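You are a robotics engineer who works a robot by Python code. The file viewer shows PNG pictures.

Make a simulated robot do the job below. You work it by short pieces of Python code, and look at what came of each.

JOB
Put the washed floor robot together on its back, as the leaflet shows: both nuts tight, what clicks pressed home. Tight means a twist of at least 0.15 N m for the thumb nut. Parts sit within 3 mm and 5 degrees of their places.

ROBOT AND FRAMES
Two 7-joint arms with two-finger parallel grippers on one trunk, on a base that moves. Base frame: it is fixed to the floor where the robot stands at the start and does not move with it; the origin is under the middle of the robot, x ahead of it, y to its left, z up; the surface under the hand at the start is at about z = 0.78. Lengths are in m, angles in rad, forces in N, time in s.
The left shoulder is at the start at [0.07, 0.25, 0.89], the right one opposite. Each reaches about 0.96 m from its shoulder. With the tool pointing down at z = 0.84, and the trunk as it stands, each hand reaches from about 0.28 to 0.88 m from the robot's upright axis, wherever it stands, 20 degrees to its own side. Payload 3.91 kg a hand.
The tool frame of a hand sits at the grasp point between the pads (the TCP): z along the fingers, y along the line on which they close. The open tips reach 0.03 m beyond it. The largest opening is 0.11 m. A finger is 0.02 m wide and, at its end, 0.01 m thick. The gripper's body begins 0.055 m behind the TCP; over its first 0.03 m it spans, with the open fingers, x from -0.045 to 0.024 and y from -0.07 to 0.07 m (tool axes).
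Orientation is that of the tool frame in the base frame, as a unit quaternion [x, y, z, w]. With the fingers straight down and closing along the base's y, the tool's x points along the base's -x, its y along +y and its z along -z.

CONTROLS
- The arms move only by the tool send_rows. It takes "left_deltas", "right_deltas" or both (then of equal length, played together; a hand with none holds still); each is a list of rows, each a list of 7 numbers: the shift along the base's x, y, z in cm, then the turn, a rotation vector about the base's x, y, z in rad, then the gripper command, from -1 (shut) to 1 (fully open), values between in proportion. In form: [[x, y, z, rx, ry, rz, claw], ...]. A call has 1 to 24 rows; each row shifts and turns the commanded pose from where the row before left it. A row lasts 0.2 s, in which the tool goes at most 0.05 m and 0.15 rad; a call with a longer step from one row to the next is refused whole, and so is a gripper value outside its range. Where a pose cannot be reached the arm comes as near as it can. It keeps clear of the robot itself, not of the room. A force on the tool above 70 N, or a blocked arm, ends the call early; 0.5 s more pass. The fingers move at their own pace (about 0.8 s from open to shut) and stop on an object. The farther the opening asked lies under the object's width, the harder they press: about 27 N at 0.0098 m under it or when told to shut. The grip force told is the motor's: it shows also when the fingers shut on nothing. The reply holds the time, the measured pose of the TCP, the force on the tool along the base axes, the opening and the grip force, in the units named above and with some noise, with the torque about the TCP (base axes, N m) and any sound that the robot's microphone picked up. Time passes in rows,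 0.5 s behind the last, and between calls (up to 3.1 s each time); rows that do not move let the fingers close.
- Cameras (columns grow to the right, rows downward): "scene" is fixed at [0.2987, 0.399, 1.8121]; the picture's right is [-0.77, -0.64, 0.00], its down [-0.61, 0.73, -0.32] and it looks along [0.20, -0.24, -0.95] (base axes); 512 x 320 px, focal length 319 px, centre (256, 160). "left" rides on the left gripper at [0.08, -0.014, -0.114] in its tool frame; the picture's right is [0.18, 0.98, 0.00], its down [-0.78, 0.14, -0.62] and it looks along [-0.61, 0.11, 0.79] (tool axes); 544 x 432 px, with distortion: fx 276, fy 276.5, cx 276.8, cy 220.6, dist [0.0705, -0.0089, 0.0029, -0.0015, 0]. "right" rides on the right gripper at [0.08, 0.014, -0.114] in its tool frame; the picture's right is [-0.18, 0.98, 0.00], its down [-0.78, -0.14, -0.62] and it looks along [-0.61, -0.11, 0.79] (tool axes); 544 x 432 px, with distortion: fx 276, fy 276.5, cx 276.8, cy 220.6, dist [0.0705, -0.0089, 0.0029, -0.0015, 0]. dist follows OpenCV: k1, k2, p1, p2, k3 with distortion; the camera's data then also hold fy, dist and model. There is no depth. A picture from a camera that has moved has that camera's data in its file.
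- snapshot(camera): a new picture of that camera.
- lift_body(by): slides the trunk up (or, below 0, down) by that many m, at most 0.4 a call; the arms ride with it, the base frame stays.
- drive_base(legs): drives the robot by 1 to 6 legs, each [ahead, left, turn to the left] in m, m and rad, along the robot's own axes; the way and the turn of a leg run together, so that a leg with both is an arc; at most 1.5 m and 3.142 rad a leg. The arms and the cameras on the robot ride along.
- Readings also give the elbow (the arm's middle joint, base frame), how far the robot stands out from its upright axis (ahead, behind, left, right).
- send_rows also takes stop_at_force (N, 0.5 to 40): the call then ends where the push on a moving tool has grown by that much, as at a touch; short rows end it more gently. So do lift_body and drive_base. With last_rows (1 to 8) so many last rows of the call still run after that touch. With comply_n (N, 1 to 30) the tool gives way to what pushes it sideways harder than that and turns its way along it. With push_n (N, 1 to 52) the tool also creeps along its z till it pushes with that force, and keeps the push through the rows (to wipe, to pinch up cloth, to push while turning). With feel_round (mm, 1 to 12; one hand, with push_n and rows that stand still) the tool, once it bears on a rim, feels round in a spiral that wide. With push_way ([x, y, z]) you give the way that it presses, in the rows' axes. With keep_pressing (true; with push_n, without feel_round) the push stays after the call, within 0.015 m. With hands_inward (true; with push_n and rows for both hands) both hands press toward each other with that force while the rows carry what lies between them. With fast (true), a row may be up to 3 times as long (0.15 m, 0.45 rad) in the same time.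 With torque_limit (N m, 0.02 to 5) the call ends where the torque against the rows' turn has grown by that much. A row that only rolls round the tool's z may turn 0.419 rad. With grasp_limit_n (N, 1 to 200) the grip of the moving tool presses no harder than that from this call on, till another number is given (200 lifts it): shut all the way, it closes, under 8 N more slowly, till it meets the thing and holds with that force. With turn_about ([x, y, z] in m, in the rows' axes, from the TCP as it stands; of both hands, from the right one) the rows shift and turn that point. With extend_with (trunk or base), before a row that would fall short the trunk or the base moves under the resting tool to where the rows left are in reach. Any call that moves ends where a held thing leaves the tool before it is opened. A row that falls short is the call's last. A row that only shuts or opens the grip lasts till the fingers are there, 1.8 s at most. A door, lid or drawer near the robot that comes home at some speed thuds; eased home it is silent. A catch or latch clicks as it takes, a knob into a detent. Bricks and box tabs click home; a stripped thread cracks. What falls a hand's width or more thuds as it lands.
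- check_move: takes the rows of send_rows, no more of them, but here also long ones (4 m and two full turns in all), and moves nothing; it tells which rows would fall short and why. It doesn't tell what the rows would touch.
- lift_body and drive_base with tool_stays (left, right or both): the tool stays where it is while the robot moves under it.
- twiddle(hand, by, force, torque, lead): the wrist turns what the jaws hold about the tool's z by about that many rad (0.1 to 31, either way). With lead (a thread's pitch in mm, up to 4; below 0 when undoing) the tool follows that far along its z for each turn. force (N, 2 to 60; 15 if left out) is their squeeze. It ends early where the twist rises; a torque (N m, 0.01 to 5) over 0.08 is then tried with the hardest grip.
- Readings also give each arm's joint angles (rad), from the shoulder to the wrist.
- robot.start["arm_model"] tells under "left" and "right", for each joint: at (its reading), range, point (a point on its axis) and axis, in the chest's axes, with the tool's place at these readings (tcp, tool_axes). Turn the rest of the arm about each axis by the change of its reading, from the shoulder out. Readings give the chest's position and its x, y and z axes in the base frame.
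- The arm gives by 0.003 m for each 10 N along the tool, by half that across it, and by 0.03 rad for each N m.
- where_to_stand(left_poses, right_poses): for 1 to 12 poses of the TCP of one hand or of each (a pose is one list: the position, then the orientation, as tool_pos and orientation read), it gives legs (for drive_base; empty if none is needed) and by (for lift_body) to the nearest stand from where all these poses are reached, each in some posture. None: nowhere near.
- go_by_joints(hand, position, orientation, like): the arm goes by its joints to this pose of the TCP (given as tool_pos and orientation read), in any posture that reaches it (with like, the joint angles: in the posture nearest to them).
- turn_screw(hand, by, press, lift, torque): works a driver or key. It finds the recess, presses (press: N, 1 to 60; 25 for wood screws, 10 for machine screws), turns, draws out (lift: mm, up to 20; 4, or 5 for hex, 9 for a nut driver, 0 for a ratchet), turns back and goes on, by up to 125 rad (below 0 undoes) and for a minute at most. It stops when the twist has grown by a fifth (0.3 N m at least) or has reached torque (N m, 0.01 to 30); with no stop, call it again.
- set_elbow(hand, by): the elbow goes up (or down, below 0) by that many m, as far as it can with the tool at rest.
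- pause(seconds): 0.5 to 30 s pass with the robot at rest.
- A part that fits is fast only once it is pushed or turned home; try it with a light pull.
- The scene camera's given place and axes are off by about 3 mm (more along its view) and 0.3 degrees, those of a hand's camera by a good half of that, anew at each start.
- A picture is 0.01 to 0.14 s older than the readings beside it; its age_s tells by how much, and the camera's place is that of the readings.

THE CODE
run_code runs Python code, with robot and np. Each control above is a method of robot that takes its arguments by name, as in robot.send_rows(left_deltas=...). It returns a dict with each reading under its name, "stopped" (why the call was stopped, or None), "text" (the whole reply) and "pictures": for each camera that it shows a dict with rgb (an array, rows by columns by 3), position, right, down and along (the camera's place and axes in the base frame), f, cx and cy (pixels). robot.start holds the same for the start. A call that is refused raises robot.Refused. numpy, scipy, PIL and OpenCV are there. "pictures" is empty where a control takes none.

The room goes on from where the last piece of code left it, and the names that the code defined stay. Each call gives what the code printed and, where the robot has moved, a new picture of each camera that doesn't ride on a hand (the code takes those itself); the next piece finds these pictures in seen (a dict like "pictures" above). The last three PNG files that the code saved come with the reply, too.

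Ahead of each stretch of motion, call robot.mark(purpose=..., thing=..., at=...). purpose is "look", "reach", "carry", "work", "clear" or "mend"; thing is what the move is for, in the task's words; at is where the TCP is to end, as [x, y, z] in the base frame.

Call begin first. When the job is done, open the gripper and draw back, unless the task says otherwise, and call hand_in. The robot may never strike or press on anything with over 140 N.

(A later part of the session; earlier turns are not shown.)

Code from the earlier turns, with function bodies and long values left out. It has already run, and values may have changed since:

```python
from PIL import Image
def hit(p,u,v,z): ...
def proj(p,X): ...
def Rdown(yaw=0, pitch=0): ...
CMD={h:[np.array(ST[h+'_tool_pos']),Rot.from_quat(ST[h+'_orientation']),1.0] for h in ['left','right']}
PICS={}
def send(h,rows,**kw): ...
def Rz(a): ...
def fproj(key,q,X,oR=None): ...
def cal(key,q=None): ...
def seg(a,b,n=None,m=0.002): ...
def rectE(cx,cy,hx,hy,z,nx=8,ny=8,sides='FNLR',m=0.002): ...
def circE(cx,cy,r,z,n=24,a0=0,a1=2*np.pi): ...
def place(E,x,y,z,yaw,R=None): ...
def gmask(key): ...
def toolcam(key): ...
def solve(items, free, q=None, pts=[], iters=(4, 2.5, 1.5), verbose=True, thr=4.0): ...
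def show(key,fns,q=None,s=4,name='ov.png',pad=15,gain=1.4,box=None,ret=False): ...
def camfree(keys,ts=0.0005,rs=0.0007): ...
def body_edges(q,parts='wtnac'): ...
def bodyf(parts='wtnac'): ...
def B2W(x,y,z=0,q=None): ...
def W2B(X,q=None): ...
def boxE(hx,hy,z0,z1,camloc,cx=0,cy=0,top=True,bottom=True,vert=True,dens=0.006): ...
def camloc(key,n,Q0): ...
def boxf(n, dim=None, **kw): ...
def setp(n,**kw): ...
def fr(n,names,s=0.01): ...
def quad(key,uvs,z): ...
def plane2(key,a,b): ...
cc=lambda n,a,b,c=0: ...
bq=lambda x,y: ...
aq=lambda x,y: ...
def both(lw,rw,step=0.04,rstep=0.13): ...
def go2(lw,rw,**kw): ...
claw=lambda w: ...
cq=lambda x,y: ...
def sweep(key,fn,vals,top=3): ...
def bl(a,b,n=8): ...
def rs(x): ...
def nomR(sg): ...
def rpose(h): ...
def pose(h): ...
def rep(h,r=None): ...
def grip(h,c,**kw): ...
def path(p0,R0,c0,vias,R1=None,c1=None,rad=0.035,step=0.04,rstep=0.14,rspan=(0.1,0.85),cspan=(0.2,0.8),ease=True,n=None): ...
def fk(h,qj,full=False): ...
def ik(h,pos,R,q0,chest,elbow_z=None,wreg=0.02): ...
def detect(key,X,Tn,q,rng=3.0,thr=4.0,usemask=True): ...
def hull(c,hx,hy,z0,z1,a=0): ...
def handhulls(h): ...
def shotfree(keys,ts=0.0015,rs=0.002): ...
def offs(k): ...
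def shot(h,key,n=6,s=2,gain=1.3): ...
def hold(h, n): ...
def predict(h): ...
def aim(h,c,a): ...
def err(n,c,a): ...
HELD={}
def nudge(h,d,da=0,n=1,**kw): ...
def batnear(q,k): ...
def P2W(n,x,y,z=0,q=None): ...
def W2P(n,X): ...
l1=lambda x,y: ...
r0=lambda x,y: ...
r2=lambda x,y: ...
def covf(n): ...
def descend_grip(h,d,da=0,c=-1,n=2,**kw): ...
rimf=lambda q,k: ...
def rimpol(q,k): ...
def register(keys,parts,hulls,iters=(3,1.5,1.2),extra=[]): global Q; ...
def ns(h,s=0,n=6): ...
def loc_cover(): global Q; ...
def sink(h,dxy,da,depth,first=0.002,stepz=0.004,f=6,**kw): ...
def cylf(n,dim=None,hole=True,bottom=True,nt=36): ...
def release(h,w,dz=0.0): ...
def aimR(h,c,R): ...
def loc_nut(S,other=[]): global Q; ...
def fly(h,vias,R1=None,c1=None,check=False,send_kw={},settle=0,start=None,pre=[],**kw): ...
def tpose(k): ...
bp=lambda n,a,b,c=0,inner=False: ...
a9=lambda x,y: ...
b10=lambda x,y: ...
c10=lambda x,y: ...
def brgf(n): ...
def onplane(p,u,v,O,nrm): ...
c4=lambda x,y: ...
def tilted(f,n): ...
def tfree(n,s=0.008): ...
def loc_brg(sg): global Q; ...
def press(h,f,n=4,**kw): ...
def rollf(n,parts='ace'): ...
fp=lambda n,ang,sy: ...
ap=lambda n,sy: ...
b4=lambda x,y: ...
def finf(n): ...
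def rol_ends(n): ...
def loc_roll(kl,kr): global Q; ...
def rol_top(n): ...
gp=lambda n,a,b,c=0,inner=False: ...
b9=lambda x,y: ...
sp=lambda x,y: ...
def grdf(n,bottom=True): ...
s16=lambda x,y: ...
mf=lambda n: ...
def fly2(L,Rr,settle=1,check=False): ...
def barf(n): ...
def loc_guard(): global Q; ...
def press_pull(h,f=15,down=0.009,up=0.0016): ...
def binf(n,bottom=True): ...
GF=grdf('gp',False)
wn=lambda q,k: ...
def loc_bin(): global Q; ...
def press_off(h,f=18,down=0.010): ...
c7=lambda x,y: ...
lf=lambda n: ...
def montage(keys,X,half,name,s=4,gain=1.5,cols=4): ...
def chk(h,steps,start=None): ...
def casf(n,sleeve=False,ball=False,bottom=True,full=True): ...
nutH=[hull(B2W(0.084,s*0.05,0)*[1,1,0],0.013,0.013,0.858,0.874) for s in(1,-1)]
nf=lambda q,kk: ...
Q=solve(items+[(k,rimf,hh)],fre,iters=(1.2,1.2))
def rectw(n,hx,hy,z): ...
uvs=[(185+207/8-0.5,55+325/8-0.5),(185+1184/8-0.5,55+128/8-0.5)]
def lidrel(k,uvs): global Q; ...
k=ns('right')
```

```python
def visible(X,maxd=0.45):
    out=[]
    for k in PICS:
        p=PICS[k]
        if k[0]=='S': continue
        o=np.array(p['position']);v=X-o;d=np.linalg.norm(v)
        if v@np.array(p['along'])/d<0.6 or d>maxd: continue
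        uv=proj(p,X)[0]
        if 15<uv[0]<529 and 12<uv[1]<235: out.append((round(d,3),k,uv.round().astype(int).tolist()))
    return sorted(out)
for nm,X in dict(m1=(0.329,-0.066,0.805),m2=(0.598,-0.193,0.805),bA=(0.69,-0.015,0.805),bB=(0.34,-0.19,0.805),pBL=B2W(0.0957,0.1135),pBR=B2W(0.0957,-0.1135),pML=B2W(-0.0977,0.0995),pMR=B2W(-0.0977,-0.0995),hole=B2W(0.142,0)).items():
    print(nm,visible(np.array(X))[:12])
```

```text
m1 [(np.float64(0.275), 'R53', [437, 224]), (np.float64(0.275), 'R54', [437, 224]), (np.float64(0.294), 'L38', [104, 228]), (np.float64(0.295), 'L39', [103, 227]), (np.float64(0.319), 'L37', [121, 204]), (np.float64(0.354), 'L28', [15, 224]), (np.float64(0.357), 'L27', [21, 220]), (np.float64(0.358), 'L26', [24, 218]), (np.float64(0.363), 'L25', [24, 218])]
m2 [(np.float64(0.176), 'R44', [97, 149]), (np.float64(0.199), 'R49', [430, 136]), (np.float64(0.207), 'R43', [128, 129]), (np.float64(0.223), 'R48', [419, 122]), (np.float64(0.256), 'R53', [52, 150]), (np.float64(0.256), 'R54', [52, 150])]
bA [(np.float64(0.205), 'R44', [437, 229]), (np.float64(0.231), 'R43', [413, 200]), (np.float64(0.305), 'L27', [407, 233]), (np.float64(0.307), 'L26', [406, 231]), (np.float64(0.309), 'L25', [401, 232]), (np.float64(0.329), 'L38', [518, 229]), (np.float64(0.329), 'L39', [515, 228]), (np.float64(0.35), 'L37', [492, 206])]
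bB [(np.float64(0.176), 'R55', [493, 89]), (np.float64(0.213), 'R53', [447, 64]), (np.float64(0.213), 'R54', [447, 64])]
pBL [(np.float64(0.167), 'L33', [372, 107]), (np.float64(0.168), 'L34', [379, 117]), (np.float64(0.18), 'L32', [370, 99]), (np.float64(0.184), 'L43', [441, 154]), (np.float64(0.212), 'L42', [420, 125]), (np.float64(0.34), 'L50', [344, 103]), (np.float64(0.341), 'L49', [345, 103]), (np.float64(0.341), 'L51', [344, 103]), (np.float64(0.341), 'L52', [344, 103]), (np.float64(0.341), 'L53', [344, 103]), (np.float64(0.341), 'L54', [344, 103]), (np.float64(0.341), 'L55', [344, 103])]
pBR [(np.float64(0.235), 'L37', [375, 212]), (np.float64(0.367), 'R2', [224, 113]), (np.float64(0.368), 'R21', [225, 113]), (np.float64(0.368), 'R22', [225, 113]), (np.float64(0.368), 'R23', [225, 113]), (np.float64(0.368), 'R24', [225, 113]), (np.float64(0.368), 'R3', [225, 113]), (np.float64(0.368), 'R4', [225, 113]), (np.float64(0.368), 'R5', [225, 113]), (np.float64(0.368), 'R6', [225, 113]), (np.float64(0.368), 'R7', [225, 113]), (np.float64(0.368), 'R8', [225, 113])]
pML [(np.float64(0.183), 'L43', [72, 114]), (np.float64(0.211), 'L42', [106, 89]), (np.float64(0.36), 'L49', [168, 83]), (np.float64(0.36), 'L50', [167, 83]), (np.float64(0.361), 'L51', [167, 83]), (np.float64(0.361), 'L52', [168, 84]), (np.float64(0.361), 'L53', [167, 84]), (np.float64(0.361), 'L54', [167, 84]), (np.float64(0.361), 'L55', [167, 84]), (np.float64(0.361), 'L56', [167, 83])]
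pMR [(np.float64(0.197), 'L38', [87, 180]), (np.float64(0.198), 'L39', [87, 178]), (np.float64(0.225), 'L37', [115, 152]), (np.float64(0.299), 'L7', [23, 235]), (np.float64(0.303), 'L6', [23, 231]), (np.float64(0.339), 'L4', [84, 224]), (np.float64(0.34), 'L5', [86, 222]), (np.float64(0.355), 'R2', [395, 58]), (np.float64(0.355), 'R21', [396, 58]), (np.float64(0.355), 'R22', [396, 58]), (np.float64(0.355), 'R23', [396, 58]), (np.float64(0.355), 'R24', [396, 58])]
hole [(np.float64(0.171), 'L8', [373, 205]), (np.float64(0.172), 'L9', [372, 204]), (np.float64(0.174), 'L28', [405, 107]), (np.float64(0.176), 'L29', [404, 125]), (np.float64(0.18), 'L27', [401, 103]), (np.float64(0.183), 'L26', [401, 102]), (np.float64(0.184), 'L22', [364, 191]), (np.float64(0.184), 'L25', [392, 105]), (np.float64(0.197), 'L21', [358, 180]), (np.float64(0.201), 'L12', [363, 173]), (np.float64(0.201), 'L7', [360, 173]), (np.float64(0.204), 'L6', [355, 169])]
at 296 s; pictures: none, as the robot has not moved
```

```python
from PIL import ImageDraw
def mont2(items,name,W=360,cols=4,gain=1.5):
    ims=[]
    for k,X,half in items:
        p=PICS[k];u,v=proj(p,np.array(X))[0];u=int(u);v=int(v)
        im=Image.fromarray(((p['rgb']/255.)**(1/gain)*255).astype(np.uint8)).crop((u-half,v-half,u+half,v+half)).resize((W,W),Image.BICUBIC)
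        ImageDraw.Draw(im).text((3,3),f'{k} o=({u-half},{v-half}) x{W/2/half:.2f}',fill=(255,255,0));ims.append(im)
    rows=(len(ims)+cols-1)//cols;M=Image.new('RGB',(W*min(cols,len(ims)),W*rows))
    for i,im in enumerate(ims): M.paste(im,((i%cols)*W,(i//cols)*W))
    M.save(name)
bA=(0.69,-0.015,0.805);bB=(0.34,-0.19,0.805);m2=(0.598,-0.193,0.805);m1=(0.329,-0.066,0.805)
mont2([('R55',bB,90),('R54',bB,90),('R43',bA,90),('L25',bA,60),('S1',bA,22),('S1',bB,22)],'a.png',W=480,cols=3)
mont2([('R44',m2,100),('R49',m2,90),('R54',m2,80),('R54',m1,80),('L37',m1,60),('R0',m1,60)],'b.png',W=480,cols=3)
mont2([('L33',B2W(0.0957,0.1135,0.004),24),('L43',B2W(0.0957,0.1135,0.004),24),('L37',B2W(0.0957,-0.1135,0.004),24),('L43',B2W(-0.0977,0.0995,0.004),24),('L38',B2W(-0.0977,-0.0995,0.004),24),('L28',B2W(0.142,0),24)],'c.png',W=480,cols=3)
```

```text
at 296 s; pictures: a.png, b.png, c.png
```

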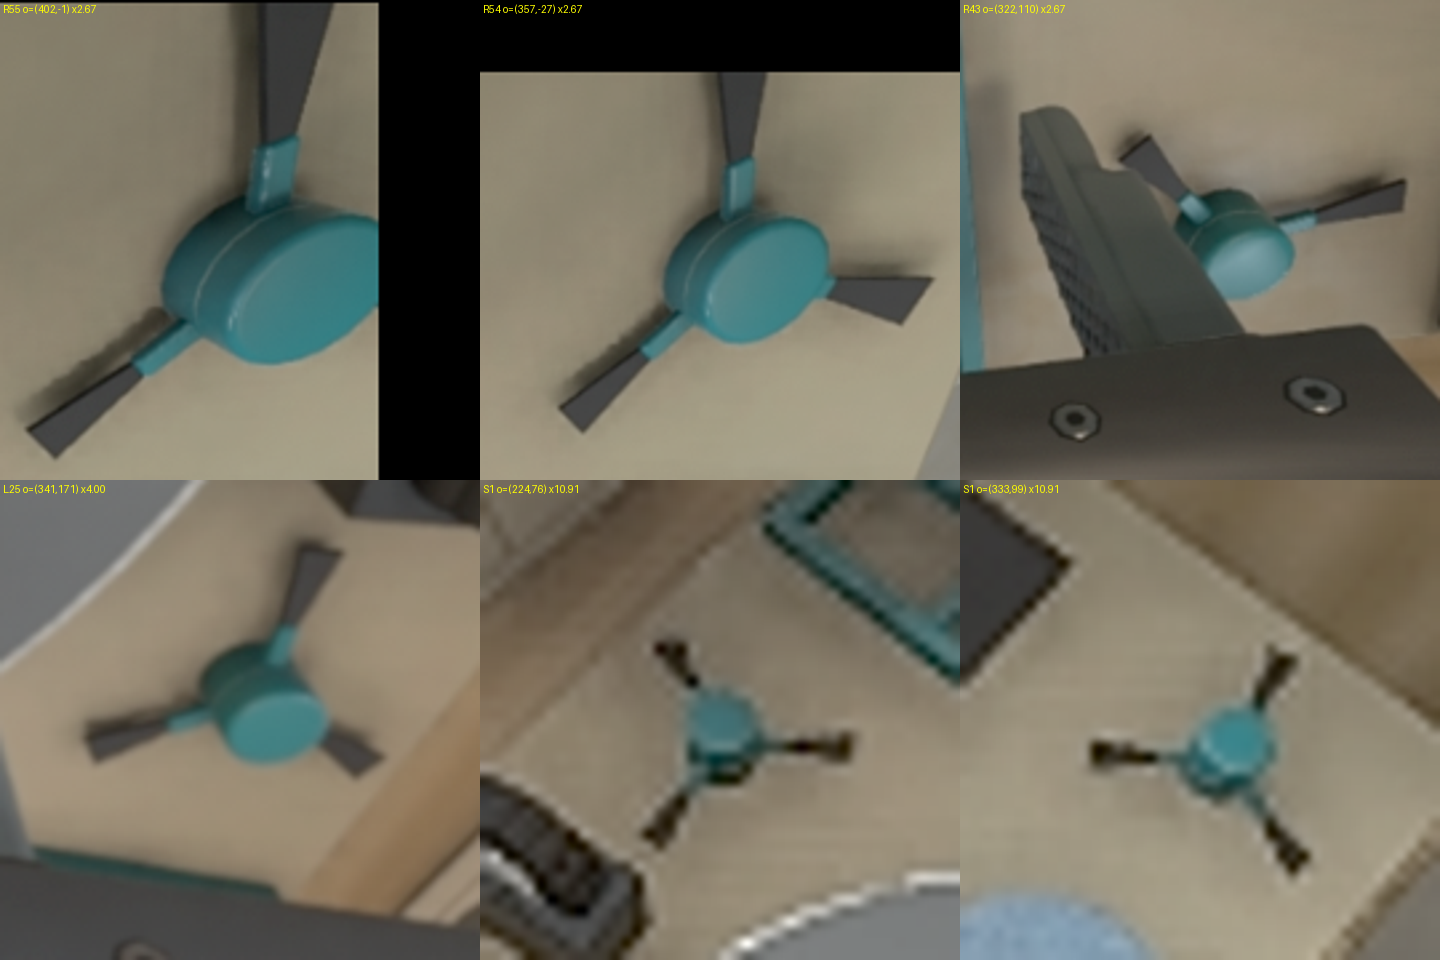

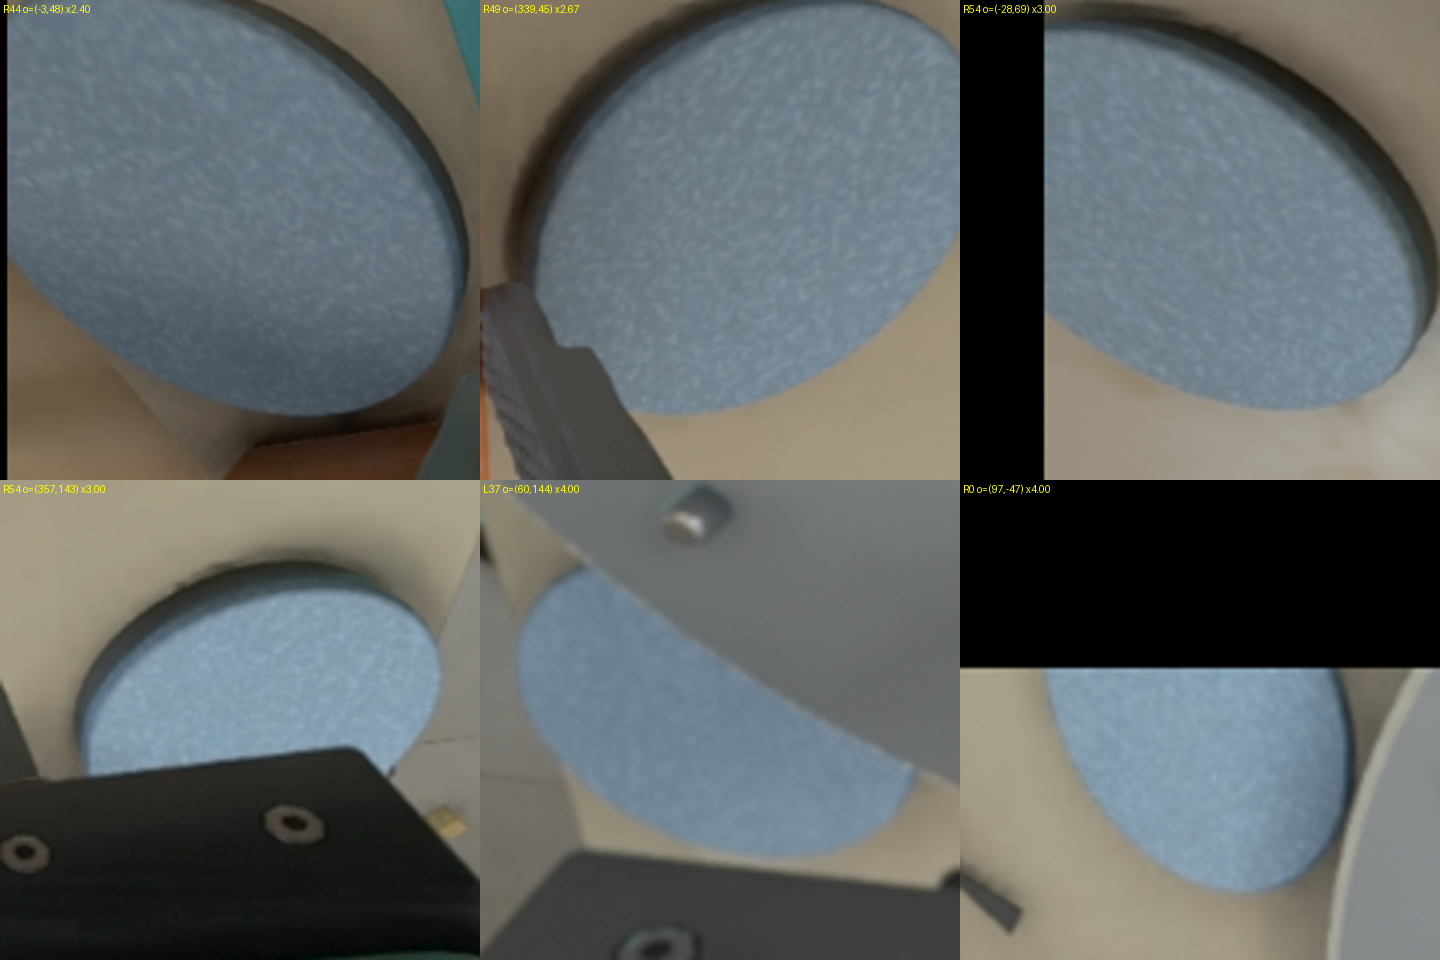

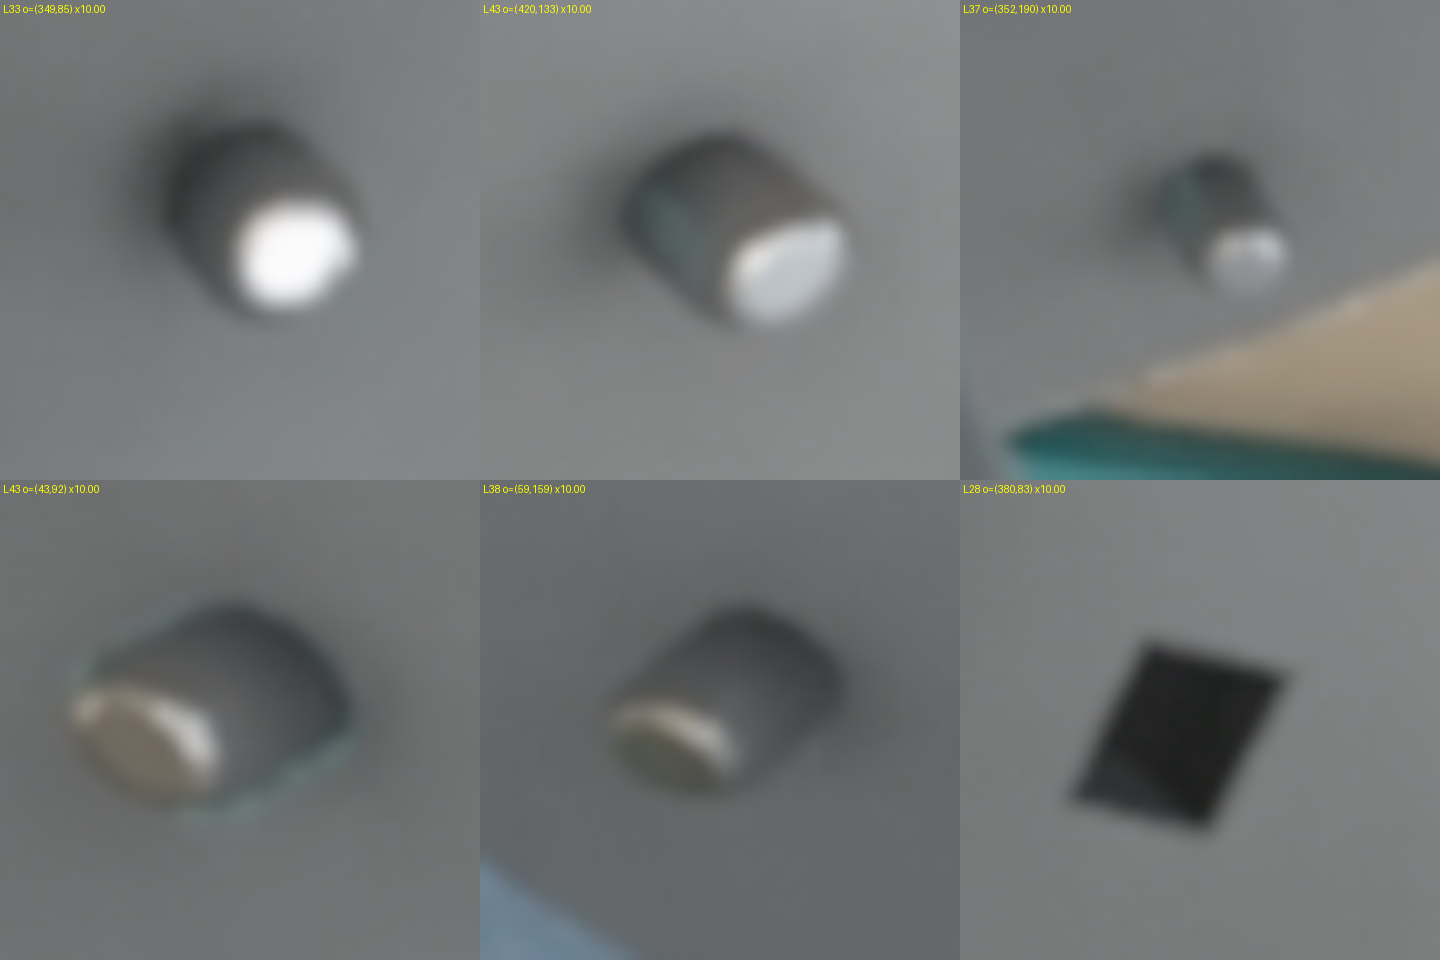

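```python
def chk(h,steps,start=None,pr=True):
    p,R=start or pose(h);rows=[]
    for X,Rn in steps:
        X=np.array(X,float);rv=(Rn*R.inv()).as_rotvec();rows.append([*map(float,(X-p)*100),*map(float,rv),0.0]);p,R=X,Rn
    try: t=robot.check_move(**{h+'_deltas':rows})['text']
    except Exception as e: t='REFUSED '+str(e)
    if pr: print(t[:330].replace('\n',' / '))
    return t
D=lambda d:Rdown(np.radians(d))
def pp(X,zg,y0,Y,zp,y1,zt=0.95):
    return [((X[0],X[1],zt),D(y0)),((X[0],X[1],zg),D(y0)),((X[0],X[1],zt),D(y0)),((Y[0],Y[1],zt),D(y1)),((Y[0],Y[1],zp),D(y1)),((Y[0],Y[1],zt),D(y1))]
WL=B2W(0,0.13);WR=B2W(0,-0.13);pBL=B2W(0.0957,0.1135);pBR=B2W(0.0957,-0.1135);pML=B2W(-0.0977,0.0995);pMR=B2W(-0.0977,-0.0995)
up=[((0.3235,0.2927,0.95),D(-2))]
print('L w2');chk('left',up+pp((0.7074,0.0724),0.857,4.6,WR,0.886,-2.3))
for y0,y1 in[(-30,-30),(0,0),(-60,-60),(-90,-90)]:
    print('L bA',y0);chk('left',up+pp(bA,0.832,y0,pBL,0.894,y1))
for y0,y1 in[(53,60),(30,60),(-127,-110),(-105,-95)]:
    print('L m1',y0,y1);chk('left',up+pp(m1,0.825,y0,pML,0.887,y1))
upR=[((0.385,0.117,0.95),D(87.7))]
for y0,y1 in[(90,90),(60,90),(45,100)]:
    print('R m2',y0,y1);chk('right',upR+pp(m2,0.825,y0,pMR,0.887,y1))
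    print('R m1',y0,y1);chk('right',upR+pp(m1,0.825,53,pMR,0.887,y1))
for y0,y1 in[(90,90),(60,60),(30,30),(0,0)]:
    print('R bB',y0);chk('right',upR+pp(bB,0.832,y0,pBR,0.894,y1))
print('R w2');chk('right',upR+pp((0.7074,0.0724),0.857,4.6,WR,0.886,-2.3))
print('R m2->L');chk('right',upR+pp(m2,0.825,60,pML,0.887,70))
```

```text
L w2
left hand would fall short: row 2, 3, 4, 5, 6, 7 (row 2: the arm would meet the other arm; short by 0.235 m and 0.07 rad; the last pose is in reach with the trunk moved by -0.15 m; with extend_with the robot looks for a place from which the rows are in reach)
L bA -30
left hand would fall short: row 2, 3, 4, 5 (row 2: the arm would meet the other arm; short by 0.352 m and 0.367 rad; another posture of the arm reaches the last pose; with extend_with the robot looks for a place from which the rows are in reach)
L bA 0
left hand would fall short: row 2, 3, 4, 5 (row 2: the arm would meet the other arm; short by 0.358 m and 0.017 rad; another posture of the arm reaches the last pose; with extend_with the robot looks for a place from which the rows are in reach)
L bA -60
left hand would fall short: row 2, 3, 4, 5 (row 2: the arm would meet the other arm; short by 0.346 m and 0.733 rad; another posture of the arm reaches the last pose; with extend_with the robot looks for a place from which the rows are in reach)
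L bA -90
left hand would fall short: row 2, 3, 4, 5 (row 2: the arm would meet the other arm; short by 0.342 m and 1.1 rad; another posture of the arm reaches the last pose; with extend_with the robot looks for a place from which the rows are in reach)
L m1 53 60
left hand would fall short: row 2, 3, 4, 5, 6, 7 (row 2: the arm would meet the other arm; short by 0.268 m and 0.716 rad; the last pose is in reach with the trunk moved by -0.1 m; with extend_with the robot looks for a place from which the rows are in reach)
L m1 30 60
left hand would fall short: row 2, 3, 4, 5, 6, 7 (row 2: the arm would meet the other arm; short by 0.266 m and 0.419 rad; the last pose is in reach with the trunk moved by -0.1 m; with extend_with the robot looks for a place from which the rows are in reach)
L m1 -127 -110
left hand would fall short: row 2, 3, 4, 5 (row 2: the arm would meet the other arm; short by 0.245 m and 1.484 rad; another posture of the arm reaches the last pose; with extend_with the robot looks for a place from which the rows are in reach)
L m1 -105 -95
left hand would fall short: row 2, 3, 4, 5 (row 2: the arm would meet the other arm; short by 0.248 m and 1.257 rad; another posture of the arm reaches the last pose; with extend_with the robot looks for a place from which the rows are in reach)
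R m2 90 90
every row is in reach
R m1 90 90
every row is in reach
R m2 60 90
every row is in reach
R m1 60 90
every row is in reach
R m2 45 100
every row is in reach
R m1 45 100
every row is in reach
R bB 90
every row is in reach
R bB 60
every row is in reach
R bB 30
every row is in reach
R bB 0
every row is in reach
R w2
right hand would fall short: row 2, 3, 4, 5 (row 2: the arm would meet the robot's body; short by 0.146 m and 0.646 rad; another posture of the arm reaches the last pose; with extend_with the robot looks for a place from which the rows are in reach)
R m2->L
right hand would fall short: row 5, 6, 7 (row 5: the arm would meet the robot's body; short by 0.093 m and 0.035 rad; no clear posture reaches the last pose from here; it does with the base 0.0 m ahead and 0.1 to the left; it does with the tool turned by [0.471, 0.227, 0.0] rad about the base axes; with extend_with the robot loo
at 296 s; pictures: scene
```

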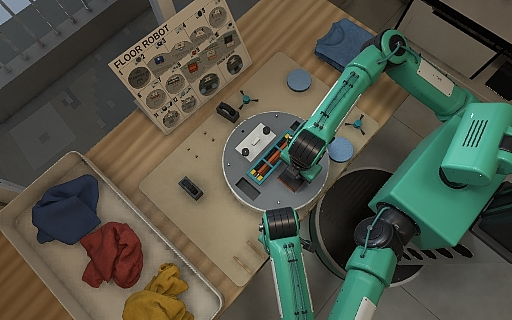

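```python
robot.mark(purpose='clear',thing='lid',at=[0.385,0.117,0.935])
release('right',0.024)
k=ns('right');print(k)
lidk=k
p,R=pose('right')
robot.mark(purpose='reach',thing='mop pad',at=[0.598,-0.193,0.825])
fly('right',[(p[0],p[1],0.96),(0.598,-0.193,0.935),(0.598,-0.193,0.854)],D(92),claw(0.108),settle=1,rad=0.035,rspan=(0.2,0.9),cspan=(0.25,0.7))
k=ns('right');print(k)
Image.fromarray(((PICS[lidk]['rgb']/255.)**(1/1.6)*255).astype(np.uint8)).crop((120,20,440,280)).resize((960,780),Image.BICUBIC).save('lid.png')
show(k,[mf('m2')],s=2,name='ov.png',box=(0,0,544,330))
```

```text
right t 297.6 pos [0.3848 0.1172 0.9001] ypr [87.84 -0.17 -0.28] (rd [0.3857 0.1171 0.899 ] ) F [0.4, 0.2, -0.1] T [-0.01, -0.02, -0.01] w 0.0241 gf 0.0 | stopped: None
R59
right t 301.1 pos [ 0.5969 -0.1944  0.8537] ypr [92.12  0.1   0.36] (rd [ 0.5962 -0.1944  0.8542] ) F [0.0, -0.9, -0.4] T [0.0, 0.01, -0.01] w 0.1085 gf 0.0 | stopped: None
R60
at 301 s; pictures: scene, lid.png, ov.png
```

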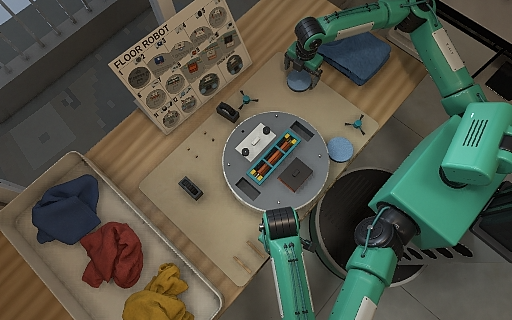

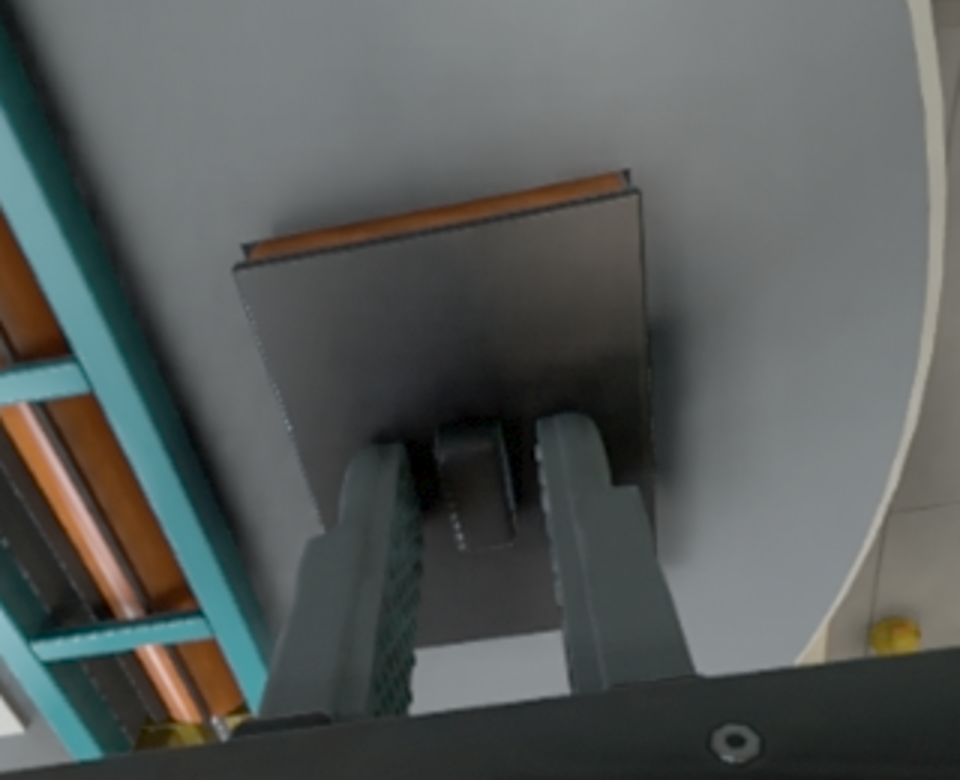

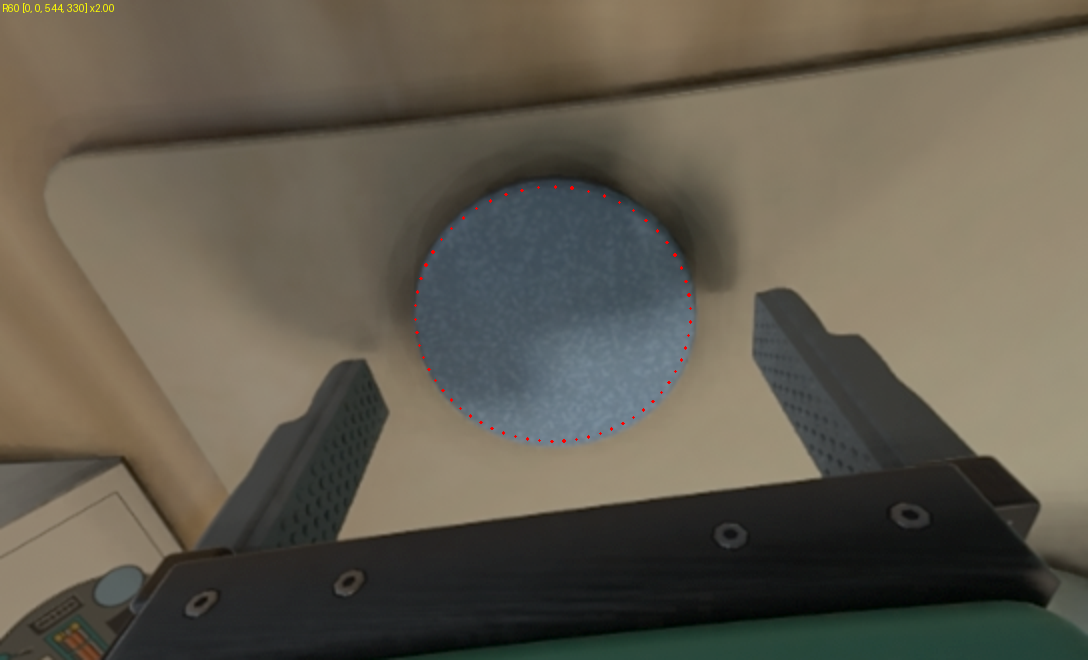

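```python
k=ns('left');print(k,toolcam(k)[0])
Q=solve([(k,casf('cb',True),[])],{'cb.x':(Q['cb.x'],0.003),'cb.y':(Q['cb.y'],0.003),'cb.z':(0.8223,0.001)},iters=(4,3,2,1.5))
p,R=tpose(k)
g=np.array([Q['cb.x'],Q['cb.y'],Q['cb.z']-0.011+0.002+0.0287]);print(g-p)
assert np.abs((g-p)[:2]).max()<0.005
robot.mark(purpose='reach',thing='caster',at=g.tolist())
r=descend_grip('left',g-p,n=2)
k=ns('left');print(k)
show(k,[casf('cb',True)],s=6,name='ov.png',pad=30)
```

```text
L63 [0.3231 0.2921 0.8649]
L63:38/0.12
cb.x=0.3230(0.2), cb.y=0.2911(0.1), cb.z=0.8223(0.3)
[-0.0001 -0.0009 -0.0229]
left t 302.6 pos [0.3208 0.2914 0.8412] ypr [-2.43  0.05 -0.37] (rd [0.3212 0.2906 0.8415] ) F [1.5, -2.5, 0.1] T [-0.07, 0.0, -0.01] w 0.0282 gf 27.0 | stopped: None
L64
at 303 s; pictures: scene, ov.png
```

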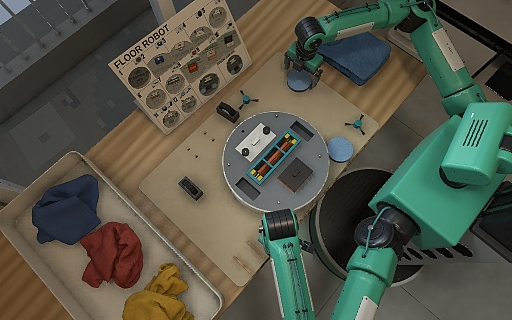

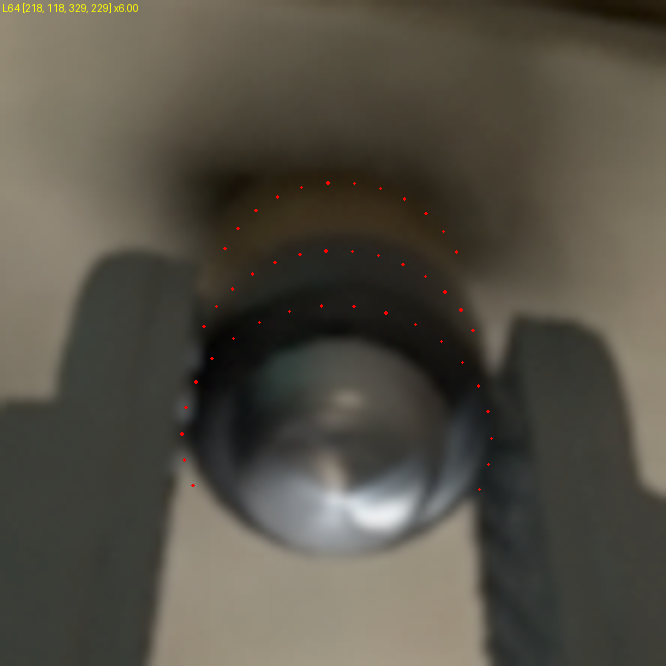

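```python
k='L64'
def casg(n):
    Q0=dict(Q)
    def f(q,k):
        cl=np.array(PICS[k]['position'])-[Q0[n+'.x'],Q0[n+'.y'],Q0[n+'.z']];a=np.arctan2(cl[1],cl[0])
        E=circE(0,0,q['cas.r'],0,14,a+np.pi-1.15,a+np.pi+1.15)+circE(0,0,q['cas.r'],-q['cas.h'],14,a-1.0,a+1.0)
        return place(E,q[n+'.x'],q[n+'.y'],q[n+'.z'],0)
    return f
setp('cb',x=0.3215,y=0.2915)
Q=solve([(k,casg('cb'),[])],{'cb.x':(Q['cb.x'],0.003),'cb.y':(Q['cb.y'],0.003),'cb.z':(0.8218,0.001)},iters=(3,2,1.5))
hold('left','cb');print(HELD['left'])
p,R=pose('left')
Rt=Rdown(-0.04)
T=aimR('left',B2W(0.142,0,0.038+0.011),Rt)
robot.mark(purpose='carry',thing='caster',at=(T-[0,0,0.038]).tolist())
c=float(CMD['left'][2])
pre=[[0.0,-0.03,0.8,0,0,0,c],[0,0,1.4,0,0,0,c]]
fly('left',[(p[0],p[1],0.955),(T[0],T[1],0.955),T],Rt,None,settle=2,rad=0.03,start=(p+[0,-0.0003,0.022],R),pre=pre)
k=ns('left');predict('left');print(k)
show(k,[casg('cb'),bodyf('c'),covf('c3'),rimf],s=2.5,name='ov.png',box=(0,0,544,300))
```

```text
L64:13/0.25
cb.x=0.3219(0.6), cb.y=0.2915(0.3), cb.z=0.8218(0.9)
('cb', array([-0.0011,  0.0003,  0.0194]), np.float64(0.04236896465172295))
left t 306.4 pos [0.6063 0.1056 0.9275] ypr [-2.49 -0.03  0.21] (rd [0.6052 0.1058 0.9279] ) F [-0.4, 0.1, 0.1] T [-0.01, 0.01, 0.02] w 0.0282 gf 27.0 | stopped: None
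L65
at 306 s; pictures: scene, ov.png
```

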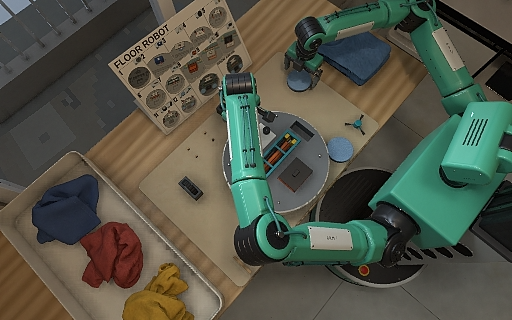

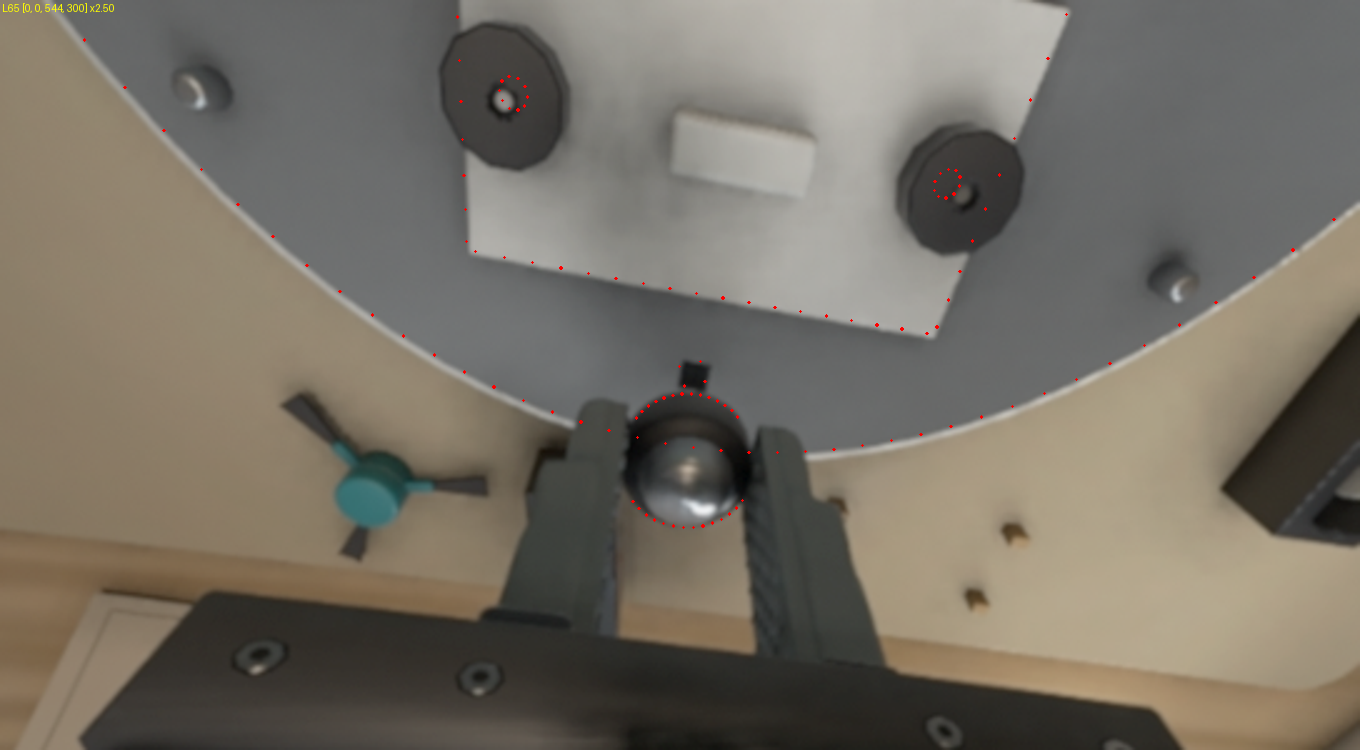

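```python
k='L65';hh=handhulls('left')
ch=hull(np.array([Q['cb.x'],Q['cb.y'],0]),0.012,0.016,Q['cb.z']-0.011,Q['cb.z'])
items=[(k,covf('c3'),hh+nutH),(k,bodyf('c'),[]),(k,casg('cb'),[])]
fre={**shotfree([k]),'cb.x':(Q['cb.x'],0.003),'cb.y':(Q['cb.y'],0.003),'cb.z':(Q['cb.z'],0.0007)}
Q=solve(items,fre,iters=(3,2,1.5));offs(k)
d,_=err('cb',B2W(0.142,0,0.011),0)
Q=solve(items+[(k,rimf,hh+[ch])],fre,iters=(1.2,1.2));offs(k)
d,_=err('cb',B2W(0.142,0,0.011),0)
show(k,[casg('cb'),bodyf('c'),covf('c3'),rimf],s=9,name='ov.png',box=(225,110,325,220))
tp,tR=tpose(k);print('in hand',tR.inv().apply(np.array([Q['cb.x'],Q['cb.y'],Q['cb.z']])-tp))
```

```text
L65:27/0.01 L65:4/0.13 L65:24/0.18
cb.x=0.6062(0.3), cb.y=0.1053(0.2), cb.z=0.9081(0.6)
L65 fit off mm [-0.9 -0.5  0.3] rot mrad [-0.4  0.2  0.9] rd-cam [-1.1  0.2  0.4] [-1.6  0.7 -0.6]
ERR mm [ 0.2  -1.87 41.31] deg -0.06
L65:27/0.08 L65:4/0.13 L65:25/0.20 L65:28/0.07
cb.x=0.6061(0.3), cb.y=0.1052(0.2), cb.z=0.9082(0.6)
L65 fit off mm [-0.9 -0.7  0.1] rot mrad [ 1.   0.1 -0.2] rd-cam [-1.1  0.2  0.4] [-1.6  0.7 -0.6]
ERR mm [ 0.17 -1.9  41.4 ] deg -0.06
in hand [-0.0007  0.0001  0.0194]
at 306 s; pictures: ov.png
```

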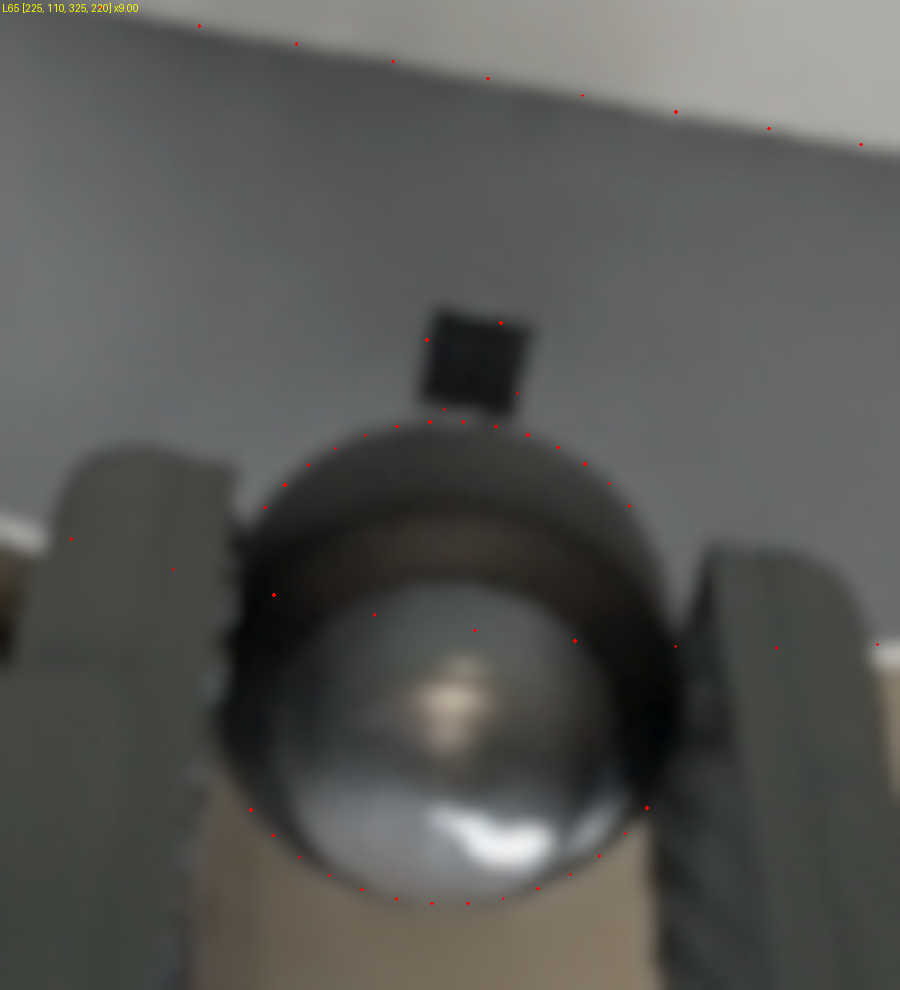

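```python
c=float(CMD['left'][2])
r=send('left',[[-0.01,0.12,-1.2,0,0,0,c],[-0.007,0.07,-0.8,0,0,0,c],[0,0,0,0,0,0,c]])
HELD['left']=('cb',np.array([-0.0007,0.0001,0.0194]),0.0)
k=ns('left');predict('left');hh=handhulls('left')
ch=hull(np.array([Q['cb.x'],Q['cb.y'],0]),0.012,0.016,Q['cb.z']-0.011,Q['cb.z'])
items=[(k,covf('c3'),hh+nutH),(k,casg('cb'),[])]
fre={**shotfree([k]),'cb.x':(Q['cb.x'],0.003),'cb.y':(Q['cb.y'],0.003),'cb.z':(Q['cb.z'],0.0007)}
Q=solve(items,fre,iters=(3,2,1.5));offs(k)
Q=solve(items+[(k,rimf,hh+[ch])],fre,iters=(1.2,1.2));offs(k)
d,_=err('cb',B2W(0.142,0,0.011),0)
tp,tR=tpose(k);print('in hand',tR.inv().apply(np.array([Q['cb.x'],Q['cb.y'],Q['cb.z']])-tp))
show(k,[casg('cb'),bodyf('c'),covf('c3'),rimf],s=2.5,name='ov.png',box=(0,0,544,300))
```

```text
left t 307.1 pos [0.6064 0.1068 0.9051] ypr [-2.41 -0.11  0.29] (rd [0.6048 0.1076 0.9055] ) F [-0.3, 0.0, -0.5] T [0.0, -0.03, 0.0] w 0.0282 gf 27.0 | stopped: None
L66:6/0.03 L66:13/0.61
cb.x=0.6073(1.4), cb.y=0.1065(0.3), cb.z=0.8859(0.7)
L66 fit off mm [-0.1 -0.4  0.6] rot mrad [-0.1  0.  -0.1] rd-cam [-1.6  0.8  0.4] [-1.   2.1 -1.9]
L66:10/0.08 L66:13/0.35 L66:25/0.07
cb.x=0.6056(0.5), cb.y=0.1069(0.3), cb.z=0.8858(0.7)
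L66 fit off mm [-2.1 -0.3  0.5] rot mrad [ 0.9  0.7 -0.8] rd-cam [-1.6  0.8  0.4] [-1.   2.1 -1.9]
ERR mm [-0.38 -0.26 18.94] deg -2.41
in hand [-0.0014  0.0003  0.0198]
at 307 s; pictures: scene, ov.png
```

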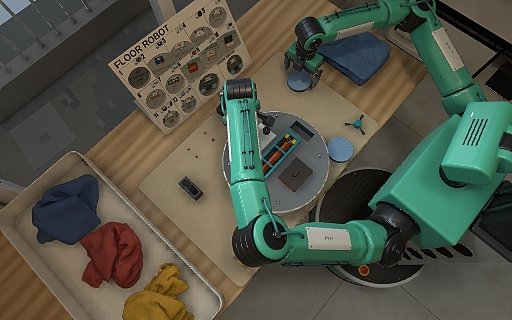

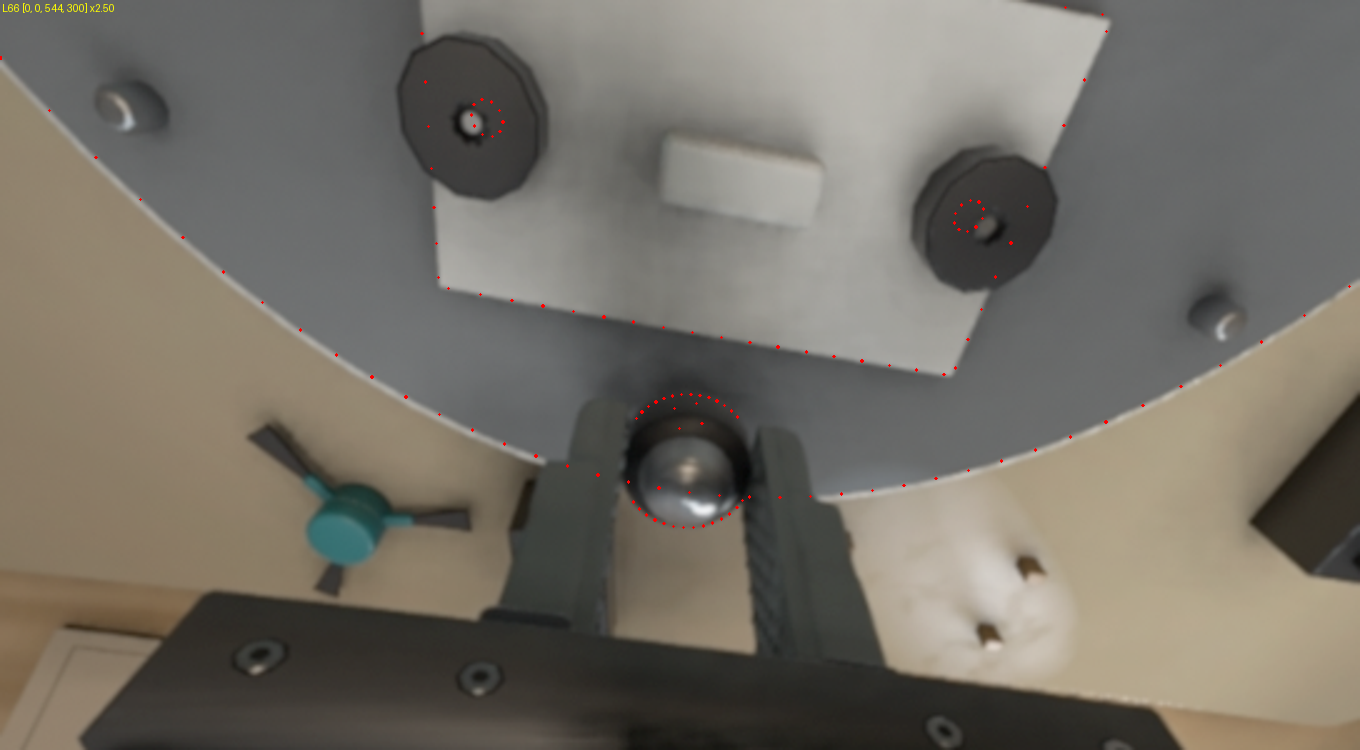

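```python
k='L66'
Q=solve([(k,covf('c3'),hh+nutH)],shotfree([k]),iters=(3,2,1.5));offs(k)
tp,tR=tpose(k);print((tp+tR.apply(HELD['left'][1])-B2W(0.142,0,0.011))*1000)
Q=solve([(k,covf('c3'),hh+nutH),(k,rimf,hh+[ch])],shotfree([k]),iters=(1.2,1.2));offs(k)
tp,tR=tpose(k);print((tp+tR.apply(HELD['left'][1])-B2W(0.142,0,0.011))*1000)
for kk in('L65','L66'):
    p=cal(kk)
show(k,[covf('c3'),rimf],s=6,name='ov.png',box=(150,100,400,220))
show('L65',[covf('c3'),rimf],s=6,name='ov2.png',box=(150,85,400,205))
```

```text
L66:28/0.04

L66 fit off mm [-2.4 -0.3  0.8] rot mrad [-0.1  0.6  1. ] rd-cam [-1.6  0.8  0.4] [-1.   2.1 -1.9]
[-1.331  -0.4659 19.6162]
L66:28/0.08 L66:25/0.07

L66 fit off mm [-2.4 -0.5  0.7] rot mrad [1.5 0.4 0.3] rd-cam [-1.6  0.8  0.4] [-1.   2.1 -1.9]
[-1.303  -0.5006 19.5406]
at 307 s; pictures: ov.png, ov2.png
```

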